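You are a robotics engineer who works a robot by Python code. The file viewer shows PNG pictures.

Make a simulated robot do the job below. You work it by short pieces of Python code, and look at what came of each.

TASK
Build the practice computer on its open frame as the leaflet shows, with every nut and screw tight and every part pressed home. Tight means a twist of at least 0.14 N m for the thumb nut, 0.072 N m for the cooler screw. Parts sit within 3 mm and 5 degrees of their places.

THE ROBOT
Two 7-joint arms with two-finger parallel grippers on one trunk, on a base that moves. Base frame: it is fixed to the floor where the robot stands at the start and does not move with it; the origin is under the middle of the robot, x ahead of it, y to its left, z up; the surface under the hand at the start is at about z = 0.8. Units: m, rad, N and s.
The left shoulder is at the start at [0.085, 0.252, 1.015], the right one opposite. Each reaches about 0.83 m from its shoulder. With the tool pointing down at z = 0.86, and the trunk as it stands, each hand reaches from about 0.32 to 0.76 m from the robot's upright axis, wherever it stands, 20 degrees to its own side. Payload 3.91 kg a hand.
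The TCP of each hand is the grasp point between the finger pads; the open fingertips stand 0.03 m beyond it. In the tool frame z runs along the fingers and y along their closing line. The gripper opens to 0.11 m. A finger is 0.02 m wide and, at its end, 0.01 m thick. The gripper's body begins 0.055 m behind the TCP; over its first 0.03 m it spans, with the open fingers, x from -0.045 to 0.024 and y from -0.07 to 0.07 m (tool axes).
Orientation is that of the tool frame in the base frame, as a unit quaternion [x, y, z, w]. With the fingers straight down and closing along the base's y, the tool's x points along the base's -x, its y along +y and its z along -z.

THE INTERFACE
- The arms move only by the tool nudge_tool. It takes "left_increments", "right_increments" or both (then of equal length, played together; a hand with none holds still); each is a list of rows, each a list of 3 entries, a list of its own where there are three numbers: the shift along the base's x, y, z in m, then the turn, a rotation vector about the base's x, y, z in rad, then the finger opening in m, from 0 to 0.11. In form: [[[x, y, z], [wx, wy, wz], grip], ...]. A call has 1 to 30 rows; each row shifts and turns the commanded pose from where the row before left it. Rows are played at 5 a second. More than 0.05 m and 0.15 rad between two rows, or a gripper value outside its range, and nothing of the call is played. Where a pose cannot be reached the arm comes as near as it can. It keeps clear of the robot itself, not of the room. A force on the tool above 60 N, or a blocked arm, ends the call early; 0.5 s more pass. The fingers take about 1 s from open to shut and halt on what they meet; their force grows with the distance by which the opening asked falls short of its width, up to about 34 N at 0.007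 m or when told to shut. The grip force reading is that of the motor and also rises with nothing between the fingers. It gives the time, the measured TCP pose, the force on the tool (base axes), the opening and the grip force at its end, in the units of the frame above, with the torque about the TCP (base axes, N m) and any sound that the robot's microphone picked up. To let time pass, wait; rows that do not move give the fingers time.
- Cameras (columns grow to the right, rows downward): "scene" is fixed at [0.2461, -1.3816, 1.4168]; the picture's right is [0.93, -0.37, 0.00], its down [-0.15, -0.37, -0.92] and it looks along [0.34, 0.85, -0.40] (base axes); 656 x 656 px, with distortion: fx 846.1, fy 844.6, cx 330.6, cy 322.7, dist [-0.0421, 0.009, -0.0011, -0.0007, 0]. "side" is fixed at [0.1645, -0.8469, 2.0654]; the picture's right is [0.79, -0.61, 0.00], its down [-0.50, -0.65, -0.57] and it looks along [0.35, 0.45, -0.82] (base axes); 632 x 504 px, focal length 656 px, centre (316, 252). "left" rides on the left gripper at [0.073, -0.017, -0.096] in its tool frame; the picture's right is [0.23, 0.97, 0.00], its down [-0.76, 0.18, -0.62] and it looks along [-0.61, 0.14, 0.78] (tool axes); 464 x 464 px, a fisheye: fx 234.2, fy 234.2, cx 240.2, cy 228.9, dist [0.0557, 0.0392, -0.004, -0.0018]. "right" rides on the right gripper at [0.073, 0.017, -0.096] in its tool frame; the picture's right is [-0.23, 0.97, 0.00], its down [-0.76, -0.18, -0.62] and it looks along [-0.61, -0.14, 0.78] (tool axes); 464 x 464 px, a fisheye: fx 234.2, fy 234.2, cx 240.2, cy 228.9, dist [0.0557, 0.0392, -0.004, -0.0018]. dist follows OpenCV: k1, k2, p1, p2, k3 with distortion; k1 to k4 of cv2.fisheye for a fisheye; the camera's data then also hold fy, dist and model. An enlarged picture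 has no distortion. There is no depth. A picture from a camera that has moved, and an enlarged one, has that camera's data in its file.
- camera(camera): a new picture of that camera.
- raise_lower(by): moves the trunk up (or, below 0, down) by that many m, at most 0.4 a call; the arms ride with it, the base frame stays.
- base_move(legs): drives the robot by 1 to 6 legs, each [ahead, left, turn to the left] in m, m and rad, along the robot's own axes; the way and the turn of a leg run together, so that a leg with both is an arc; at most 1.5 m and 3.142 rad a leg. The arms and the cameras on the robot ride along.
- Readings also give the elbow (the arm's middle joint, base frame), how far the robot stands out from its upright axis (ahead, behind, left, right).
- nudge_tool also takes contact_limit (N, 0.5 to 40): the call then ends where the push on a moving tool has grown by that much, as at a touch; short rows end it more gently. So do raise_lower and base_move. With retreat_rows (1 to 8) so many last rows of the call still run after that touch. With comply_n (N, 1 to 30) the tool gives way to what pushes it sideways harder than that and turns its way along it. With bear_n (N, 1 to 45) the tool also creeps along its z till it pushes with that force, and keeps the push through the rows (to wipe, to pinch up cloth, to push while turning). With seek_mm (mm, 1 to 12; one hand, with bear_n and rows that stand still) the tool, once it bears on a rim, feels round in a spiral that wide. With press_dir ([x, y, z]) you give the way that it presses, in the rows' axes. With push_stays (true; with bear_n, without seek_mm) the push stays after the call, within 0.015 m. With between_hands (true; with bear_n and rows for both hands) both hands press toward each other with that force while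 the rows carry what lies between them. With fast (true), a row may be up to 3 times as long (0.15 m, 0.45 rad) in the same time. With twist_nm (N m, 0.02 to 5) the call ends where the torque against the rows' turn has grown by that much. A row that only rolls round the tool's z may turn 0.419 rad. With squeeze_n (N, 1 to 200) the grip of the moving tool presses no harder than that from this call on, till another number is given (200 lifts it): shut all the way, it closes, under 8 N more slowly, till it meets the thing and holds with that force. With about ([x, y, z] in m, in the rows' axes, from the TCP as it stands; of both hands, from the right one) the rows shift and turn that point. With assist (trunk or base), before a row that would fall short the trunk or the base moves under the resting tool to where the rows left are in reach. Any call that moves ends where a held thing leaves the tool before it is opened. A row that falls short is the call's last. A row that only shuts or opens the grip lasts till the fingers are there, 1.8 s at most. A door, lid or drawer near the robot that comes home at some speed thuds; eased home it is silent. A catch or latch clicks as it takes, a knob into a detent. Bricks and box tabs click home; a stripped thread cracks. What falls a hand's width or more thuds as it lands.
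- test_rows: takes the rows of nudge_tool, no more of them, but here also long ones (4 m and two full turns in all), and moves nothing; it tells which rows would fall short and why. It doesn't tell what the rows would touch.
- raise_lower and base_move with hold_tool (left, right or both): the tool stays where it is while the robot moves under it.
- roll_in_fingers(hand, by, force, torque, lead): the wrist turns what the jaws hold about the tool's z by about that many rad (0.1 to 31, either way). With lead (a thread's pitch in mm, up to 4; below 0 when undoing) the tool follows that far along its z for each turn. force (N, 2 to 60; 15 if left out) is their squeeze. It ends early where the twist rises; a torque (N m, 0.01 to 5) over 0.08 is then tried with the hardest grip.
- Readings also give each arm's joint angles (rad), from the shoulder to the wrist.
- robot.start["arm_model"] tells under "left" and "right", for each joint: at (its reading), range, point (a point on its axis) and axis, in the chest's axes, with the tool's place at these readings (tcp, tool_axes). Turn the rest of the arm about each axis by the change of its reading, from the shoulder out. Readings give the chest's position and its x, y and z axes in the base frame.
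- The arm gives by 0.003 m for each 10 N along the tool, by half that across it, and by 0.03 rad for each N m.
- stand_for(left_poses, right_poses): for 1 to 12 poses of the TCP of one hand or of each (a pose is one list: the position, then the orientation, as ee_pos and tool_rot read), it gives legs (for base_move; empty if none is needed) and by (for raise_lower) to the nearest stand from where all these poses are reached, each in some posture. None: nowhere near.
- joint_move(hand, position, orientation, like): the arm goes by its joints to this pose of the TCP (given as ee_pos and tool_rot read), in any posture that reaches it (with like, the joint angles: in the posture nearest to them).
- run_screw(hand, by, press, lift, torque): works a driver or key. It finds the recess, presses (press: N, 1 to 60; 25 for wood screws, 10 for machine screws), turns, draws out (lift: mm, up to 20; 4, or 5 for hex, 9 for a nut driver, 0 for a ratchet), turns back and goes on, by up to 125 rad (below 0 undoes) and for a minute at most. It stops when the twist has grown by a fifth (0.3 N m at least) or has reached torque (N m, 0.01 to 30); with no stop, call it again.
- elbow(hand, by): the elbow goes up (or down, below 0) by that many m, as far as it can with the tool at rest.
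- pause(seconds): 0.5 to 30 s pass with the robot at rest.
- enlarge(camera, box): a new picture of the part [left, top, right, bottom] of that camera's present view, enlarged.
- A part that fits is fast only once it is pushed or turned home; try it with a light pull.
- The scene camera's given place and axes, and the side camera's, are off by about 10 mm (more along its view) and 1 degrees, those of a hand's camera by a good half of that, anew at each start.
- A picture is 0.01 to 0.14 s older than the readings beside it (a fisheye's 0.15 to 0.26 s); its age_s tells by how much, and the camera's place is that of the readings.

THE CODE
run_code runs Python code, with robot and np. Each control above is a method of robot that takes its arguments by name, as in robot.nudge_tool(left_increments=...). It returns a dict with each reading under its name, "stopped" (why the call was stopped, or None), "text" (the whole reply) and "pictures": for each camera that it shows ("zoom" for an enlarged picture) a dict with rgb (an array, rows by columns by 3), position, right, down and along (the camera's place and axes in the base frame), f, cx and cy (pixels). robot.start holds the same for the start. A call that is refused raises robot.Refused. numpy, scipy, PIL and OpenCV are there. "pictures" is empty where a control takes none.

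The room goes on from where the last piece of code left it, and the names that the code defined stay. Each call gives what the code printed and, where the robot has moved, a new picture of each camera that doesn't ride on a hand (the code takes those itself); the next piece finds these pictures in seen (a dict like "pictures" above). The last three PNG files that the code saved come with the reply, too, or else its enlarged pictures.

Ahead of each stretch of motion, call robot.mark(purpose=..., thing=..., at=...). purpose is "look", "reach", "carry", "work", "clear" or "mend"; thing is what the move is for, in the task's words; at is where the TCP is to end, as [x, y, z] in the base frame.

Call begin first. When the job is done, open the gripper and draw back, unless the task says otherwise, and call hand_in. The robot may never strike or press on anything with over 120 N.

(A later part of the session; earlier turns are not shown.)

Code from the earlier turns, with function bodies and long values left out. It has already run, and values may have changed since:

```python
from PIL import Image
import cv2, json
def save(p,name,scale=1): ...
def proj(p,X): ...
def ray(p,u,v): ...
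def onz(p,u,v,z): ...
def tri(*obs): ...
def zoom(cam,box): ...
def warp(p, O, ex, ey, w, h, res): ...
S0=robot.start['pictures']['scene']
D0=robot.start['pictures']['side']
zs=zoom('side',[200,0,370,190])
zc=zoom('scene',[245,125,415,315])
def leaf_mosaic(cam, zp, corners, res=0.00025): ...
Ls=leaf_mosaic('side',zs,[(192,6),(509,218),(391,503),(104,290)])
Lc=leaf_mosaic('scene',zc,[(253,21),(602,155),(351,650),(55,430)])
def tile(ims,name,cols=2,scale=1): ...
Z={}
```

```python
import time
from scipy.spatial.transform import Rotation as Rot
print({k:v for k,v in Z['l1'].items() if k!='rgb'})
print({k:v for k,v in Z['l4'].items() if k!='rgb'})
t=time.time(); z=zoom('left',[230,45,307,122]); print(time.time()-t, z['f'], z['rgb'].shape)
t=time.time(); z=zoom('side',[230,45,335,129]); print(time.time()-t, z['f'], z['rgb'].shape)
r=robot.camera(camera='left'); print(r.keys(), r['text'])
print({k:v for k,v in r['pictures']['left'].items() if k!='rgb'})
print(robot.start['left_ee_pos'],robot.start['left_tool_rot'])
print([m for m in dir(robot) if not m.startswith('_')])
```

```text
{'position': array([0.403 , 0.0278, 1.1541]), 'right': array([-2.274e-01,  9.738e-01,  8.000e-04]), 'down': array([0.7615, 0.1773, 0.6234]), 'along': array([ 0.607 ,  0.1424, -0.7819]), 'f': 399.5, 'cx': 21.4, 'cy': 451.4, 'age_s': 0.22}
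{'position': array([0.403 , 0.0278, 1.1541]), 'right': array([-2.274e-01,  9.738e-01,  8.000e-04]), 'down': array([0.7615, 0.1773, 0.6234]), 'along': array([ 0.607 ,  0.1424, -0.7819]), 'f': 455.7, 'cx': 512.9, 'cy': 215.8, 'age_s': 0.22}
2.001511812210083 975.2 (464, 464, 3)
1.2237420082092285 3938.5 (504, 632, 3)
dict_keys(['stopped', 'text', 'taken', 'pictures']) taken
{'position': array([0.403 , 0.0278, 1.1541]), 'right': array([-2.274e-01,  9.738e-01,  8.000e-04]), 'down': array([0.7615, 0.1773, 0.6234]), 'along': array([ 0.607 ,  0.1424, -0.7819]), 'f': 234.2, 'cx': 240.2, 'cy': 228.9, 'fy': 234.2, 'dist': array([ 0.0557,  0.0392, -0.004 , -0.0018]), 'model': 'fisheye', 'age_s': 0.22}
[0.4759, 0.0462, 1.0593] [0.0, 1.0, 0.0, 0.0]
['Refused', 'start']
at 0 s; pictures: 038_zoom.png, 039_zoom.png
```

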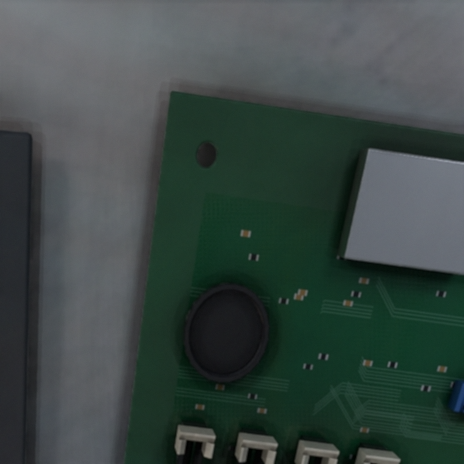

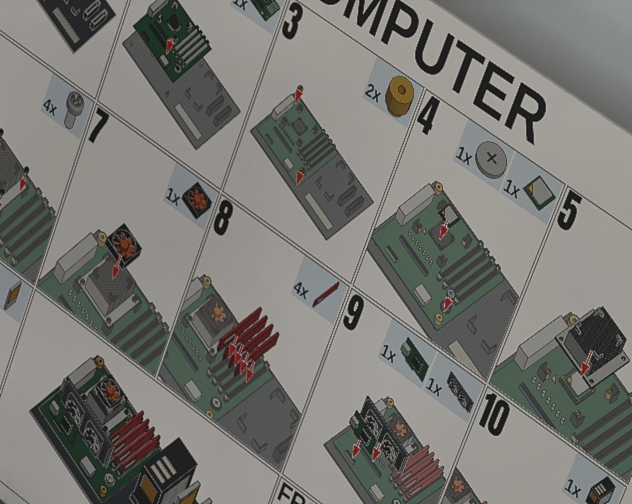

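```python
lib=r'''
import numpy as np, cv2, time
from PIL import Image, ImageDraw
from scipy.spatial.transform import Rotation as Rot
from scipy.optimize import least_squares
A=lambda *a: np.array(a[0] if len(a)==1 else a,float)
def unit(v): v=np.array(v,float); return v/np.linalg.norm(v,axis=-1,keepdims=True)
def orth(M):
    U,_,Vt=np.linalg.svd(M); return U@Vt
def rv(v): return Rot.from_rotvec(np.array(v,float)).as_matrix()
def camproj(p,d):
    q=dict(p); q['position']=np.zeros(3); q['right'],q['down'],q['along']=np.eye(3)
    return proj(q,d)
def camray(p,u,v):
    q=dict(p); q['position']=np.zeros(3); q['right'],q['down'],q['along']=np.eye(3)
    return ray(q,u,v)
class View:
    def __init__(s,cam,name):
        s.cam=cam; s.name=name; s.base=robot.camera(camera=cam)['pictures'][cam]; s.tiles=[]
        b=s.base; s.Rn=orth(np.stack([b['right'],b['down'],b['along']],1)); s.pn=np.array(b['position'],float)
        s.delta=np.zeros(6); s.read=dict(LAST); s.stamp=STAMP[0]; V[name]=s
    def pose(s,cal=None,delta=None):
        c=CAL[s.cam] if cal is None else cal; d=s.delta if delta is None else delta
        return s.Rn@rv(c[:3]+d[:3]), s.pn+s.Rn@(c[3:6]+d[3:])
    def tocam(s,X):
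        R,p=s.pose(); return (np.array(X,float)-p)@R
    def live(s): return s.stamp==STAMP[0]
    def tile(s,u,v,zf=6):
        assert s.live()
        h,w=s.base['rgb'].shape[:2]; bw,bh=int(round(w/zf)),int(round(h/zf))
        x=int(np.clip(round(u-bw/2),0,w-bw)); y=int(np.clip(round(v-bh/2),0,h-bh))
        z=zoom(s.cam,[x,y,x+bw,y+bh]); z['zf']=zf; z['box']=(x,y,x+bw,y+bh); s.tiles.append(z); return z
    def mosaic(s,box,zf=6):
        h,w=s.base['rgb'].shape[:2]; bw,bh=w/zf,h/zf
        x0,y0,x1,y1=box; x0=max(x0,0);y0=max(y0,0);x1=min(x1,w);y1=min(y1,h)
        k=0.8 if s.cam in('left','right') else 0.94
        nx=max(1,int(np.ceil((x1-x0-bw*k)/(bw*k)))+1); ny=max(1,int(np.ceil((y1-y0-bh*k)/(bh*k)))+1)
        for u in (np.linspace(x0+bw*k/2,x1-bw*k/2,nx) if nx>1 else [(x0+x1)/2]):
            for v in (np.linspace(y0+bh*k/2,y1-bh*k/2,ny) if ny>1 else [(y0+y1)/2]):
                try: s.tile(u,v,zf)
                except robot.Refused as e: print('tile refused',u,v,e)
    def sample(s,D,fetch=True):
        sh=D.shape[:-1]; D=D.reshape(-1,3)
        uv=camproj(s.base,D); h,w=s.base['rgb'].shape[:2]
        inb=(uv[:,0]>1)&(uv[:,0]<w-2)&(uv[:,1]>1)&(uv[:,1]<h-2)&(D[:,2]>0.05*np.linalg.norm(D,axis=1))
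        def rm(img,q): 
            q=np.clip(q,-10,5000).reshape(sh+(2,)).astype(np.float32)
            return cv2.remap(img,q[...,0]-PO,q[...,1]-PO,cv2.INTER_CUBIC).reshape(-1,3)
        out=rm(s.base['rgb'],uv); best=np.zeros(len(D))
        def use(z):
            q=np.stack([z['cx']+z['f']*D[:,0]/np.maximum(D[:,2],1e-6),z['cy']+z['f']*D[:,1]/np.maximum(D[:,2],1e-6)],-1)
            m=np.minimum(np.minimum(q[:,0],w-1-q[:,0]),np.minimum(q[:,1],h-1-q[:,1]))
            sc=np.where(m>1.5,z['zf']*1000+1,0)
            k=sc>best
            if k.any(): out[k]=rm(z['rgb'],q)[k]; best[k]=sc[k]
        for z in s.tiles: use(z)
        n=0
        while fetch and s.live() and n<24:
            miss=inb&(best==0)
            if miss.mean()<0.004: break
            pts=uv[miss]; lo=pts.min(0); hi=pts.max(0); bw=np.array([w,h])/6*0.85
            c=(lo+hi)/2
            if (hi-lo>bw).any():
                p0=pts[np.argmin(pts.sum(1))]; near=pts[(np.abs(pts-p0)<bw).all(1)]
                c=np.clip((near.min(0)+near.max(0))/2,p0-bw/2,p0+bw/2)
            try: use(s.tile(c[0],c[1]))
            except robot.Refused as e: break
            n+=1
        return out.reshape(sh+(3,))
    def patch(s,X,size=0.03,px=320,gain=None,up=None,fetch=True):
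        return Patch(s,X,size,px,gain,up,fetch)
    def ortho(s,O,ex,ey,w,h,res,fetch=True):
        W=int(round(w/res)); H=int(round(h/res))
        i,j=np.meshgrid(np.arange(W)*res,np.arange(H)*res)
        X=np.array(O)+i[...,None]*np.array(ex)+j[...,None]*np.array(ey)
        return s.sample(s.tocam(X),fetch)
def bright(img,gain=None):
    x=img.astype(float)/255
    if gain is None:
        hi=max(np.percentile(x.max(-1),99.5),0.12); x=np.clip(x/hi,0,1)**0.7
    else: x=np.clip(x*gain,0,1)**0.8
    return (x*255).astype(np.uint8)
class Patch:
    def __init__(s,v,X,size,px,gain,up,fetch):
        s.v=v; s.px=px; c=v.tocam(X); dist=np.linalg.norm(c); a=c/dist
        R,_=v.pose()
        dn=np.array([0,1.,0]) if up is None else -(np.array(up,float)@R)
        r=unit(np.cross(dn,a)); d=np.cross(a,r); s.M=np.stack([r,d,a],1); s.f=px*dist/size
        i,j=np.meshgrid(np.arange(px)-px/2,np.arange(px)-px/2)
        D=np.stack([i/s.f,j/s.f,np.ones_like(i)],-1)@s.M.T
        s.raw=v.sample(D,fetch); s.img=bright(s.raw,gain); s.label=v.name
    def dir(s,u,w): return unit(s.M@np.array([(u-s.px/2)/s.f,(w-s.px/2)/s.f,1]))
    def uv(s,X):
        c=s.v.tocam(X)@s.M; return c[...,:2]/c[...,2:]*s.f+s.px/2
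    def world(s,u,w):
        R,p=s.v.pose(); return p,R@s.dir(u,w)
    def onz(s,u,w,z):
        p,d=s.world(u,w); return p+d*(z-p[2])/d[2]
    def onplane(s,u,w,X,n):
        p,d=s.world(u,w); return p+d*((np.array(X)-p)@n)/(d@n)
    def dots(s,Xs,col=(255,0,255),r=5):
        for q in np.atleast_2d(s.uv(np.array(Xs,float))):
            x,y=q
            for dx,dy in((1,0),(-1,0),(0,1),(0,-1)):
                cv2.line(s.img,(int((x+dx*2)*16),int((y+dy*2)*16)),(int((x+dx*(r+2))*16),int((y+dy*(r+2))*16)),col,1,cv2.LINE_AA,4)
        return s
    def line(s,Xs,col=(255,0,255),closed=True):
        q=np.clip(s.uv(np.array(Xs,float)),-20000,20000); cv2.polylines(s.img,[np.round(q*16).astype(np.int32)],closed,col,1,cv2.LINE_AA,4); return s
def show(ps,name='a.png',cols=4):
    global SHEET
    px=max(p.px for p in ps); rows=(len(ps)+cols-1)//cols; cols=min(cols,len(ps))
    o=np.zeros((rows*px,cols*px,3),np.uint8)
    for k,p in enumerate(ps):
        im=p.img.copy(); cv2.putText(im,p.label,(3,13),0,0.45,(255,255,0),1,cv2.LINE_AA); im[0,:]=255; im[:,0]=255
        o[(k//cols)*px:(k//cols)*px+p.px,(k%cols)*px:(k%cols)*px+p.px]=im
    Image.fromarray(o).save(name); SHEET[name[0]]=(ps,px,cols)
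def at(sheet,x,y):
    ps,px,cols=SHEET[sheet]; k=int(y//px)*cols+int(x//px); return ps[k],x%px,y%px
def obs(sheet,name,*xys,sig=1.5):
    for x,y in xys:
        p,u,w=at(sheet,x,y); OBS[(name,p.v.name)]=(p.dir(u,w),max(sig/p.f,1e-4 if p.v.cam in('scene','side') else 4e-4))
    return fix(name)
def fix(name,z=None):
    M=np.zeros((3,3)); b=np.zeros(3); L=[]
    for (n,vn),(d,sg) in OBS.items():
        if n==name:
            R,p=V[vn].pose(); w=R@d; L.append((w,p,sg))
    if len(L)<2: return None
    X=None
    for it in range(2):
        M=np.zeros((3,3)); b=np.zeros(3)
        for w,p,sg in L:
            k=1 if X is None else 1/((sg*np.linalg.norm(X-p))**2+0.0003**2)
            Q=(np.eye(3)-np.outer(w,w))*k; M+=Q; b+=Q@p
        X=np.linalg.solve(M,b)
    P[name]=X
    return np.round(X,4),[round(1000*float(np.linalg.norm(np.cross(X-p,w))),1) for w,p,sg in L]
def tri2(sheet,*xys):
    for k in [k for k in OBS if k[0]=='_']: del OBS[k]
    r=obs(sheet,'_',*xys)
    for k in [k for k in OBS if k[0]=='_']: del OBS[k]
    X=P.pop('_'); print(r); return X
def circ(c,r,n=40,R=np.eye(3)):
    t=np.linspace(0,2*np.pi,n,endpoint=False); return np.array(c)+np.stack([r*np.cos(t),r*np.sin(t),0*t],1)@R.T
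def Rz(a): return rv([0,0,a])
def rect(c,lx,ly,R=np.eye(3)):
    return np.array(c)+np.array([[-lx,-ly,0],[lx,-ly,0],[lx,ly,0],[-lx,ly,0]])/2@R.T
'''
open('lib.py','w').write(lib)
V={};P={};OBS={};SHEET={};CAL={c:np.zeros(6) for c in('scene','side','left','right')};STAMP=[0];PO=0.0
LAST={k:v for k,v in robot.start.items() if k not in('pictures','arm_model')}
exec(lib)
np.set_printoptions(precision=4,suppress=True,linewidth=160)
t=time.time()
l0=View('left','l0'); l0.mosaic([0,45,445,290])
print(time.time()-t,len(l0.tiles))
```

```text
50.17040753364563 32
at 0 s; pictures: 071_zoom.png, 072_zoom.png, 073_zoom.png
```

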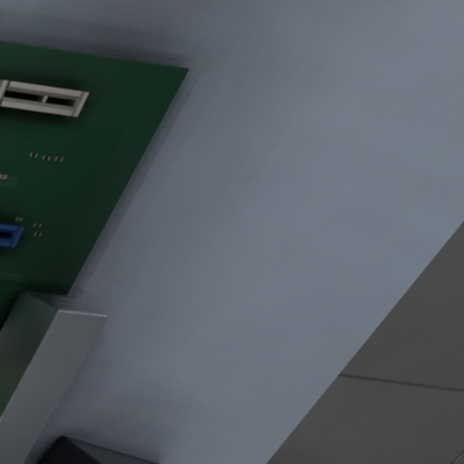

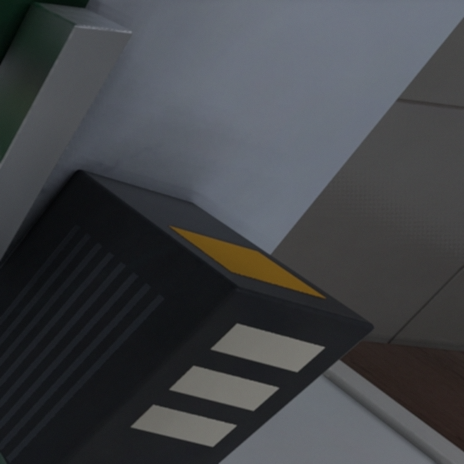

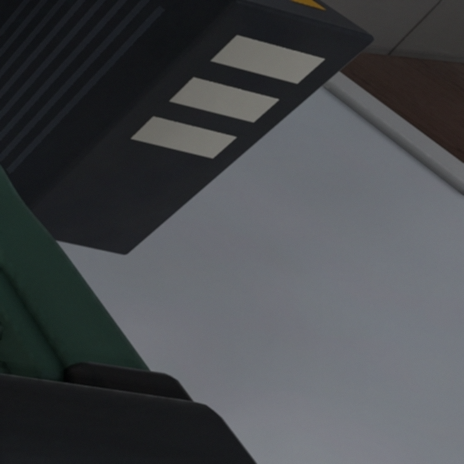

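```python
t=time.time()
r0=View('right','r0'); r0.mosaic([25,85,464,295]); print(time.time()-t,len(r0.tiles))
c0=View('scene','c0'); c0.mosaic([95,215,560,650]); print(time.time()-t,len(c0.tiles))
d0=View('side','d0'); d0.mosaic([110,130,515,504]); print(time.time()-t,len(d0.tiles))
def top(v,x0,x1,y0,y1,z,res,gain=1.5,grid=0.05,fetch=False):
    im=bright(v.ortho([x1,y1,z],[0,-1,0],[-1,0,0],y1-y0,x1-x0,res,fetch),gain).copy()
    if grid:
        for x in np.arange(np.ceil(x0/grid)*grid,x1,grid):
            j=int(round((x1-x)/res)); cv2.putText(im,'%.2f'%x,(0,j-2),0,0.4,(255,255,0),1,cv2.LINE_AA)
            for y in np.arange(np.ceil(y0/grid)*grid,y1,grid):
                i=int(round((y1-y)/res)); cv2.drawMarker(im,(i,j),(0,255,255),0,5)
        for y in np.arange(np.ceil(y0/grid)*grid,y1,grid):
            i=int(round((y1-y)/res)); cv2.putText(im,'%.2f'%y,(i-14,12),0,0.4,(255,255,0),1,cv2.LINE_AA)
    return im
tile([top(d0,0.3,0.9,-0.85,0.6,0.8,0.001),top(l0,0.3,0.9,-0.85,0.6,0.8,0.001)],'a.png',1)
tile([top(c0,0.3,0.9,-0.85,0.6,0.8,0.001),top(r0,0.3,0.9,-0.85,0.6,0.8,0.001)],'b.png',1)
```

```text
44.97337603569031 32
88.77640843391418 25
115.39892530441284 25
at 0 s; pictures: a.png, b.png
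```

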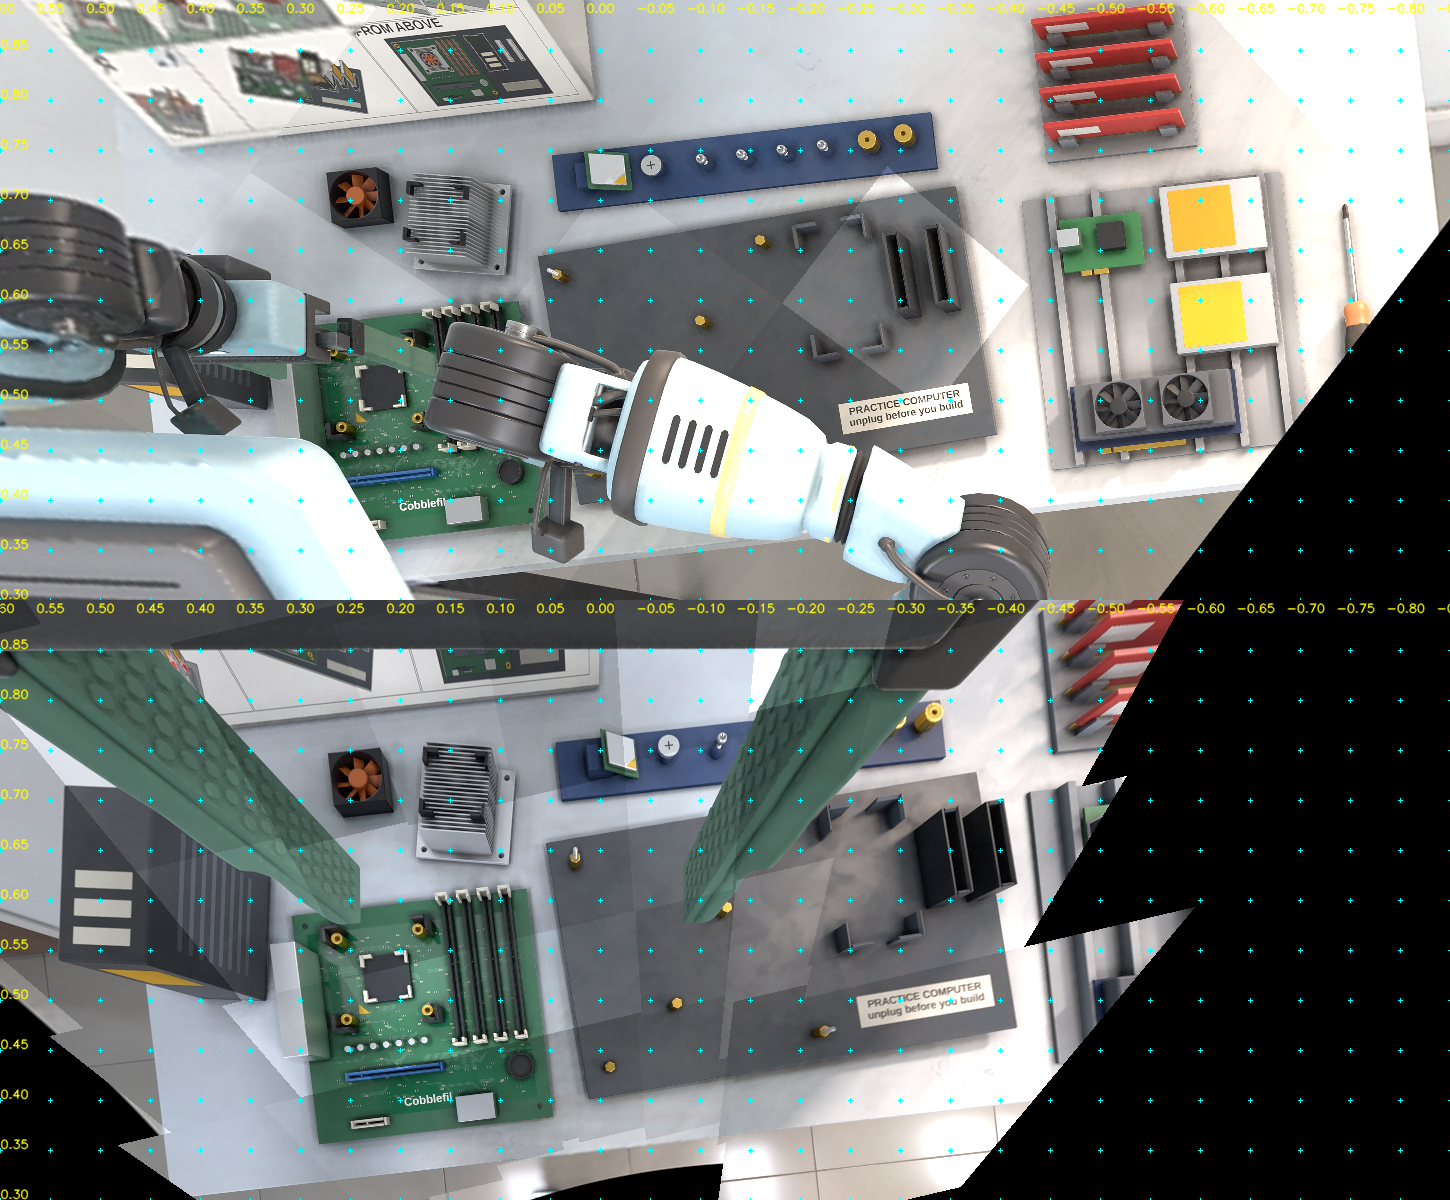

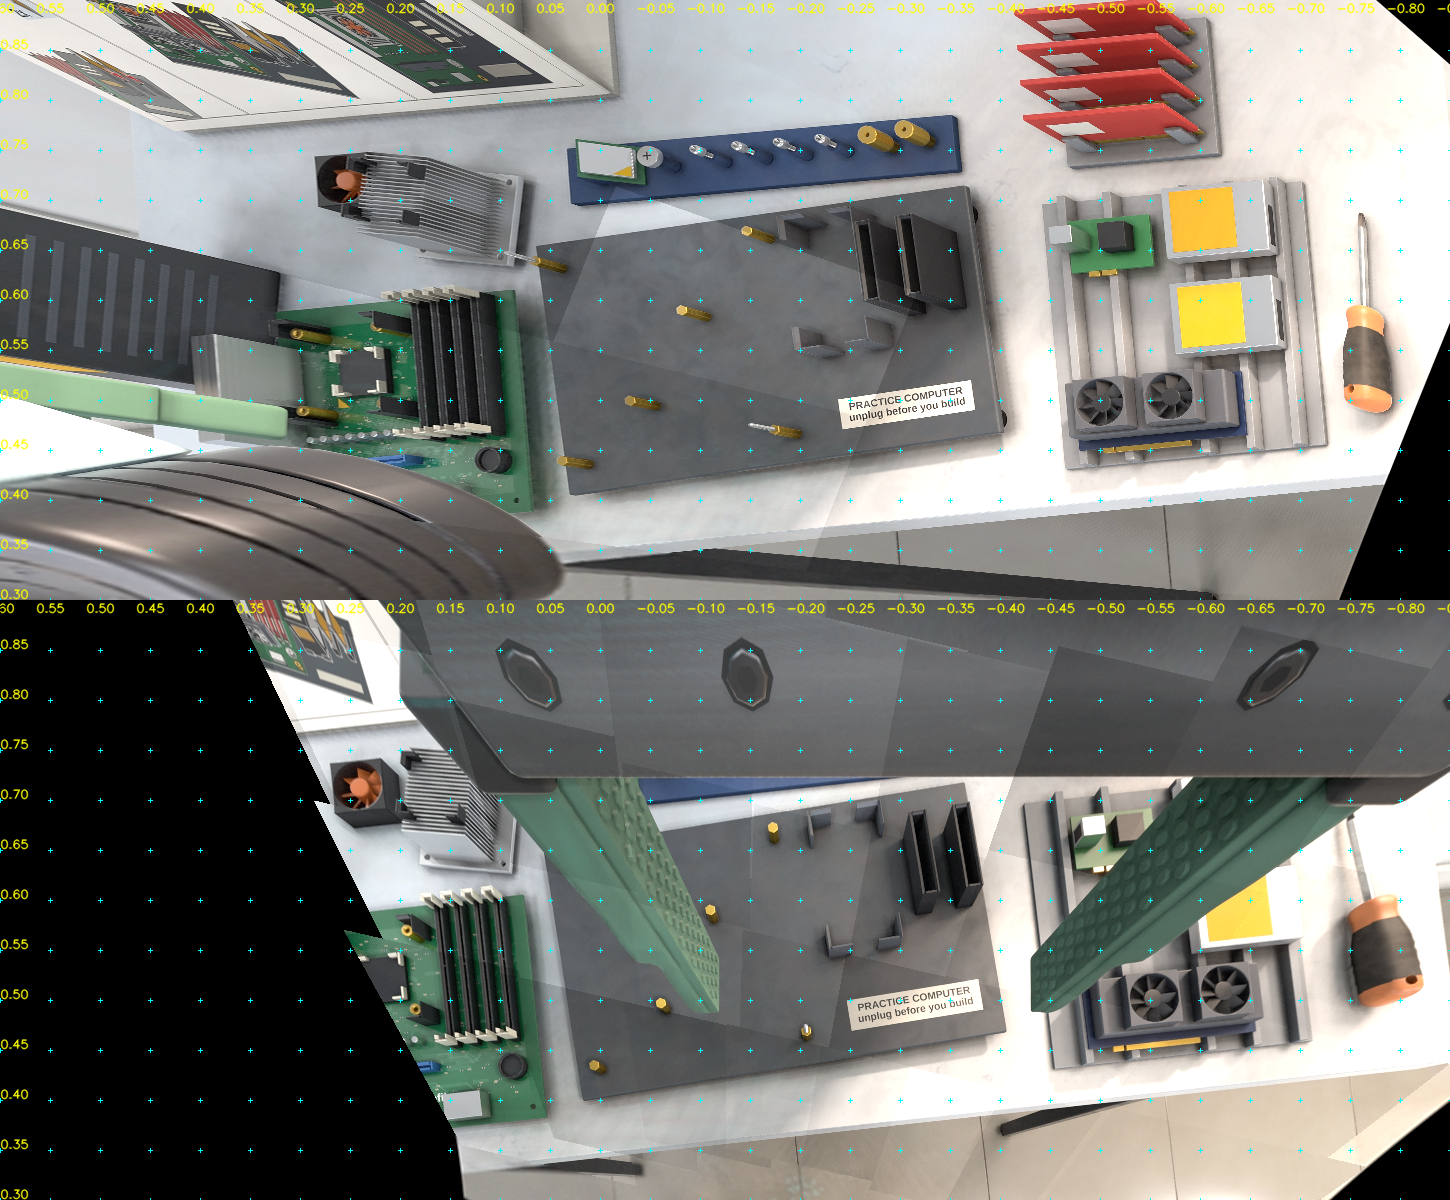

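```python
def seed(name,**kw):
    for vn,(i,j) in kw.items():
        X=A(0.9-(j%600)*0.001,0.6-i*0.001,0.8); OBS[(name,vn)]=(unit(V[vn].tocam(X)),0.003)
    return fix(name)
seed('so1',l0=(610,1066),c0=(564,461),r0=(594,1065))
seed('so2',l0=(677,1003),c0=(630,401),r0=(661,1002))
seed('so3',d0=(700,320),l0=(727,907),c0=(682,311),r0=(711,910))
seed('so4',d0=(760,240),c0=(747,231),r0=(773,827))
seed('stA',d0=(548,270),l0=(576,849),c0=(507,253))
seed('stB',l0=(835,1029),c0=(750,425),r0=(807,1026))
seed('lab1',d0=(839,405),l0=(856,996),c0=(839,401),r0=(848,1001))
seed('lab3',d0=(973,412),l0=(995,1004),c0=(975,410),r0=(983,1008))
seed('bh1',d0=(531,510),l0=(540,1106),c0=(516,500),r0=(533,1106))
seed('bcRR',d0=(519,302),l0=(527,890),c0=(515,290),r0=(524,895))
seed('fanhub',d0=(355,195),l0=(357,777),c0=(348,180),r0=(359,787))
seed('cell',d0=(651,165),l0=(669,745),c0=(648,156))
seed('nut2',d0=(903,133),l0=(934,712),c0=(904,129))
seed('gf1',d0=(1119,405),c0=(1102,401),r0=(1155,998))
seed('ssdl',d0=(1247,341),c0=(1245,342),r0=(1272,936))
seed('postRR',d0=(408,342),l0=(418,929),r0=(407,930))
def patches_for(names,views,size=0.03,px=320):
    ps=[]
    for n in names:
        for vn in views:
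            v=V[vn]
            if (n,vn) in OBS:
                R,p=v.pose(); d=R@OBS[(n,vn)][0]; X=p+d*np.linalg.norm(P[n]-p)
            else: X=P[n]
            q=v.patch(X,size,px,fetch=False); q.label=n+' '+vn; q.dots([X],r=3); ps.append(q)
    return ps
vs=['c0','d0','l0','r0']
show(patches_for(['so1','so2','so3','so4'],vs),'a.png')
show(patches_for(['stA','stB','lab1','lab3'],vs),'b.png')
show(patches_for(['bh1','bcRR','fanhub','cell'],vs),'c.png')
```

```text
at 0 s; pictures: a.png, b.png, c.png
```

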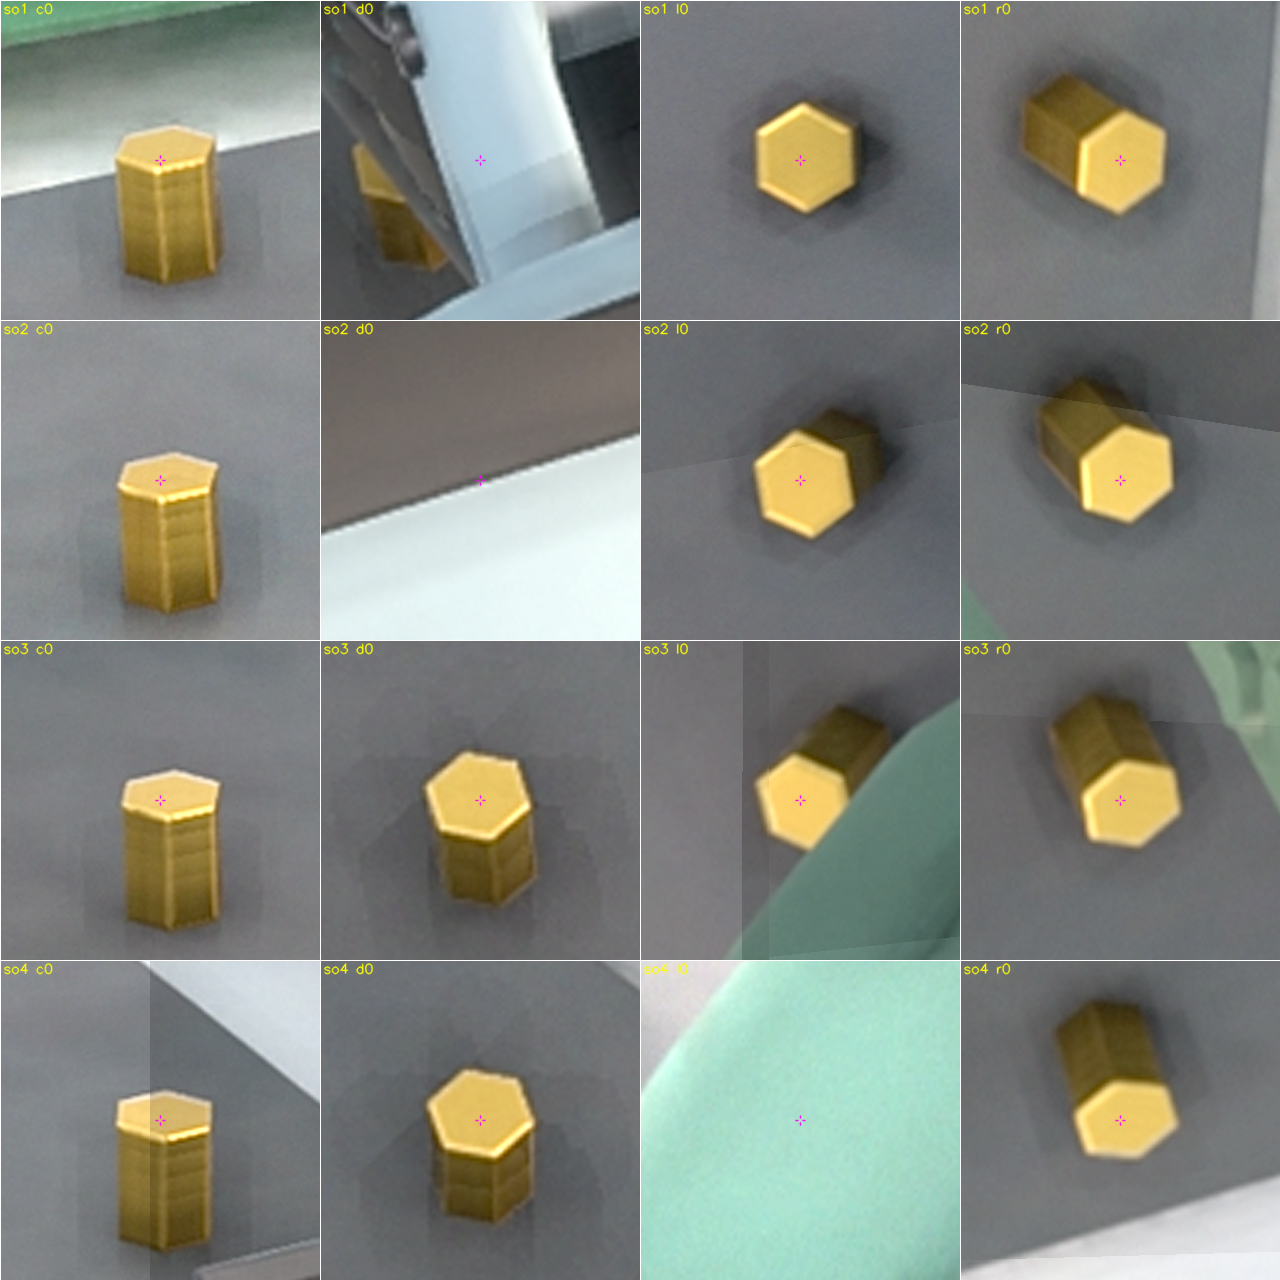

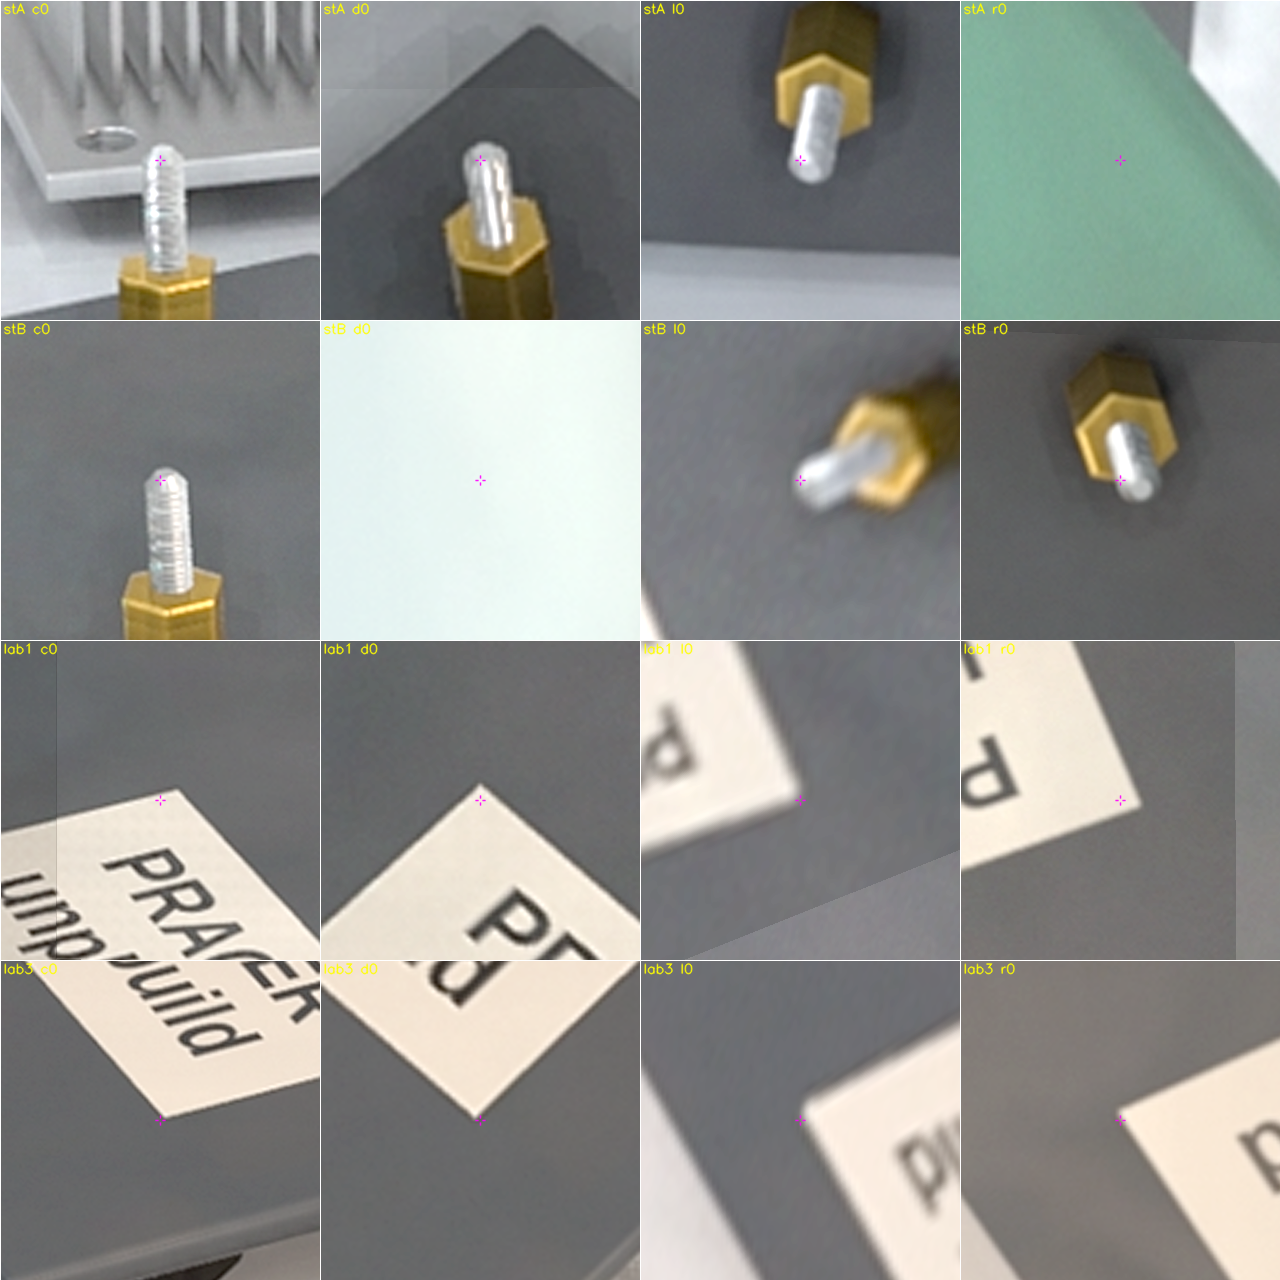

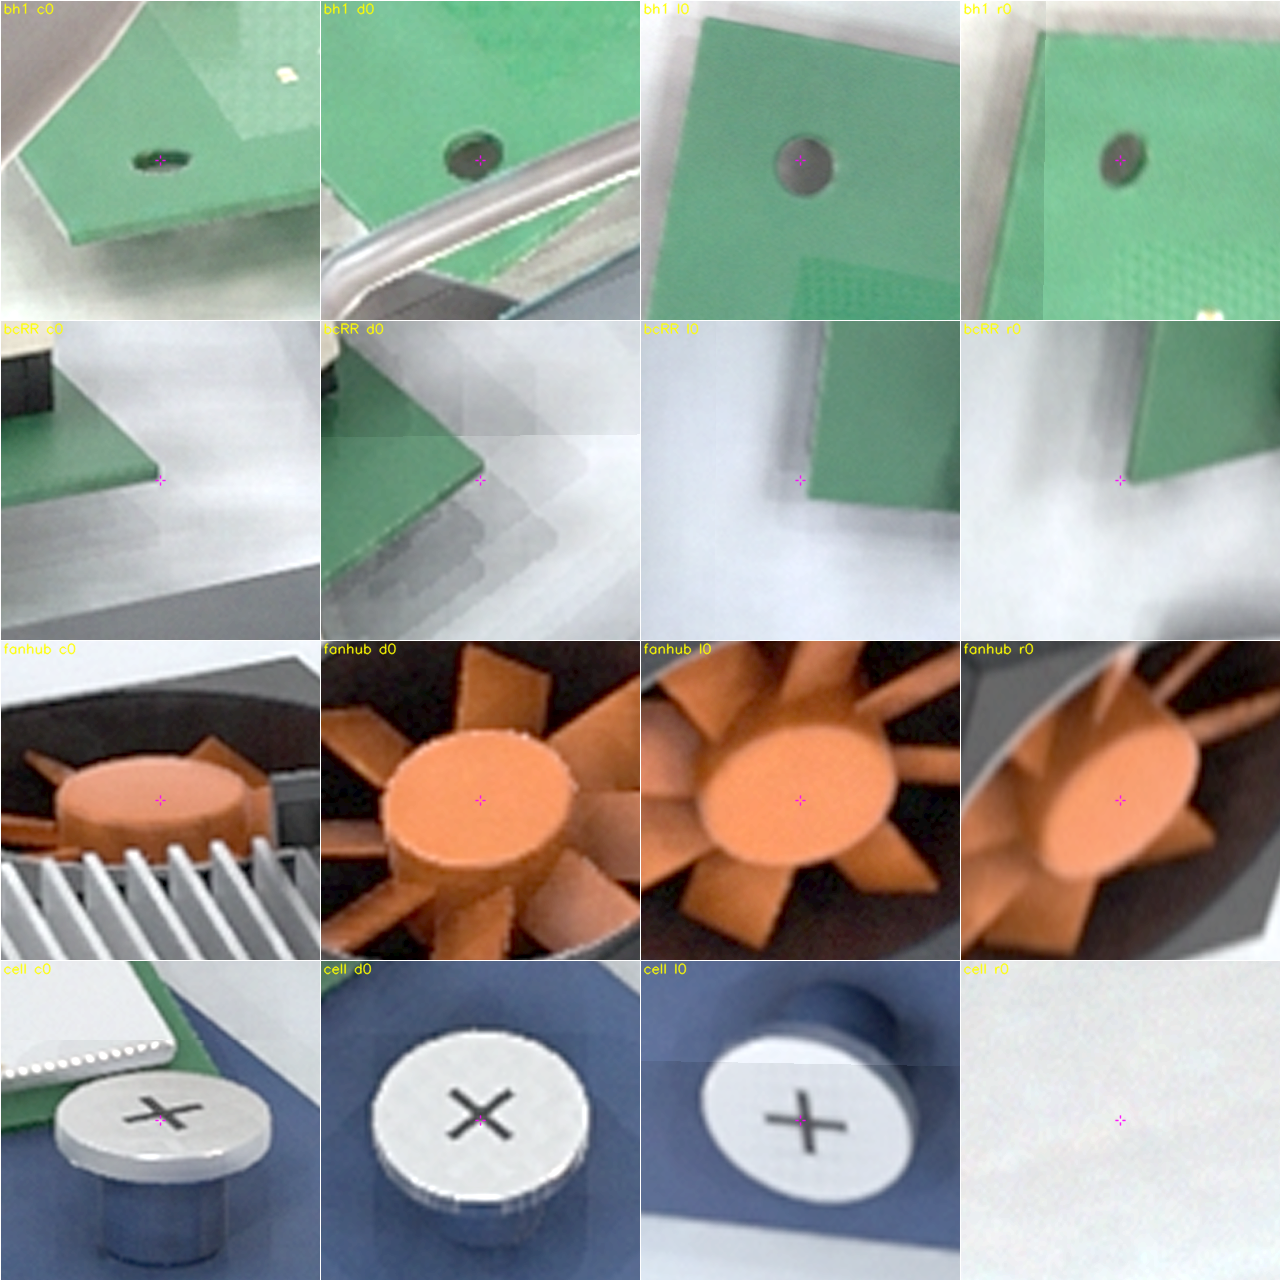

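```python
for k in [k for k in OBS if k[0] in ('so1','so2','so3','so4','stA','stB','lab1','lab3','bh1','bcRR','fanhub','cell')]: del OBS[k]
print(obs('a','so1',(166,148),(806,157),(1121,161)))
print(obs('a','so2',(168,476),(804,483),(1127,473)))
print(obs('a','so3',(171,793),(478,796),(804,803),(1131,802)))
print(obs('a','so4',(164,1114),(481,1113),(1127,1118)))
print(obs('b','stA',(163,147),(485,151),(810,169),sig=2.5))
print(obs('b','stB',(166,470),(806,487),(1140,489),sig=3))
print(obs('b','sbA',(496,235),(823,97),sig=2.5))
print(obs('b','sbB',(172,589),(880,450),(1126,437),sig=3))
print(obs('b','lab1',(178,789),(480,784),(805,801),(1142,805)))
print(obs('b','lab3',(164,1118),(477,1120),(800,1105),(1117,1110)))
print(obs('c','bh1',(162,160),(474,156),(804,165),(1123,159)))
print(obs('c','bcRR',(160,466),(485,464),(809,498),(1134,485),sig=2))
print(obs('c','fanhub',(153,790),(478,798),(799,796),(1121,802),sig=2))
print(obs('c','cell',(163,1113),(481,1114),(806,1122)))
show(patches_for(['nut2','gf1','ssdl','postRR'],vs),'a.png')
def toolpose(read,h):
    return Rot.from_quat(read[h+'_tool_rot']).as_matrix(),A(read[h+'_ee_pos'])
ps=[]
for v,h in((l0,'left'),(r0,'right')):
    R,p=toolpose(v.read,h)
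    for sy in(-1,1):
        X=p+R@A(0,sy*0.058,0.012); q=v.patch(X,0.06,640,fetch=False); q.label=h+str(sy)
        q.line([p+R@A(x,sy*0.055,z) for x,z in((-.01,-.02),(-.01,.03),(.01,.03),(.01,-.02))],closed=False)
        q.line([p+R@A(0.01,sy*y,z) for y,z in((.055,.03),(.065,.03),(.065,0.0))],closed=False); ps.append(q)
show(ps,'b.png',2)
```

```text
(array([ 0.4316, -0.0069,  0.8195]), [2.3, 0.6, 2.8])
(array([ 0.491 , -0.0699,  0.8186]), [1.3, 1.7, 3.0])
(array([ 0.5782, -0.1152,  0.8193]), [3.8, 6.1, 4.6, 1.9])
(array([ 0.6578, -0.1717,  0.8145]), [3.2, 5.1, 2.9])
(array([0.6255, 0.0269, 0.8316]), [4.3, 7.0, 3.7])
(array([ 0.4641, -0.2088,  0.8312]), [1.0, 2.5, 2.9])
(array([0.6182, 0.0243, 0.8306]), [3.4, 3.4])
(array([ 0.4639, -0.2086,  0.8186]), [0.8, 2.5, 2.9])
(array([ 0.4975, -0.2454,  0.8077]), [3.4, 5.3, 4.9, 1.3])
(array([ 0.4883, -0.3796,  0.8073]), [3.7, 4.6, 5.2, 0.8])
(array([0.3931, 0.0606, 0.8096]), [4.6, 5.5, 1.8, 1.4])
(array([0.6032, 0.0743, 0.8068]), [4.1, 6.8, 4.1, 2.3])
(array([0.7098, 0.237 , 0.8071]), [5.1, 8.0, 4.7, 3.4])
(array([ 0.7356, -0.0623,  0.8121]), [5.0, 7.0, 5.6])
at 0 s; pictures: a.png, b.png
```

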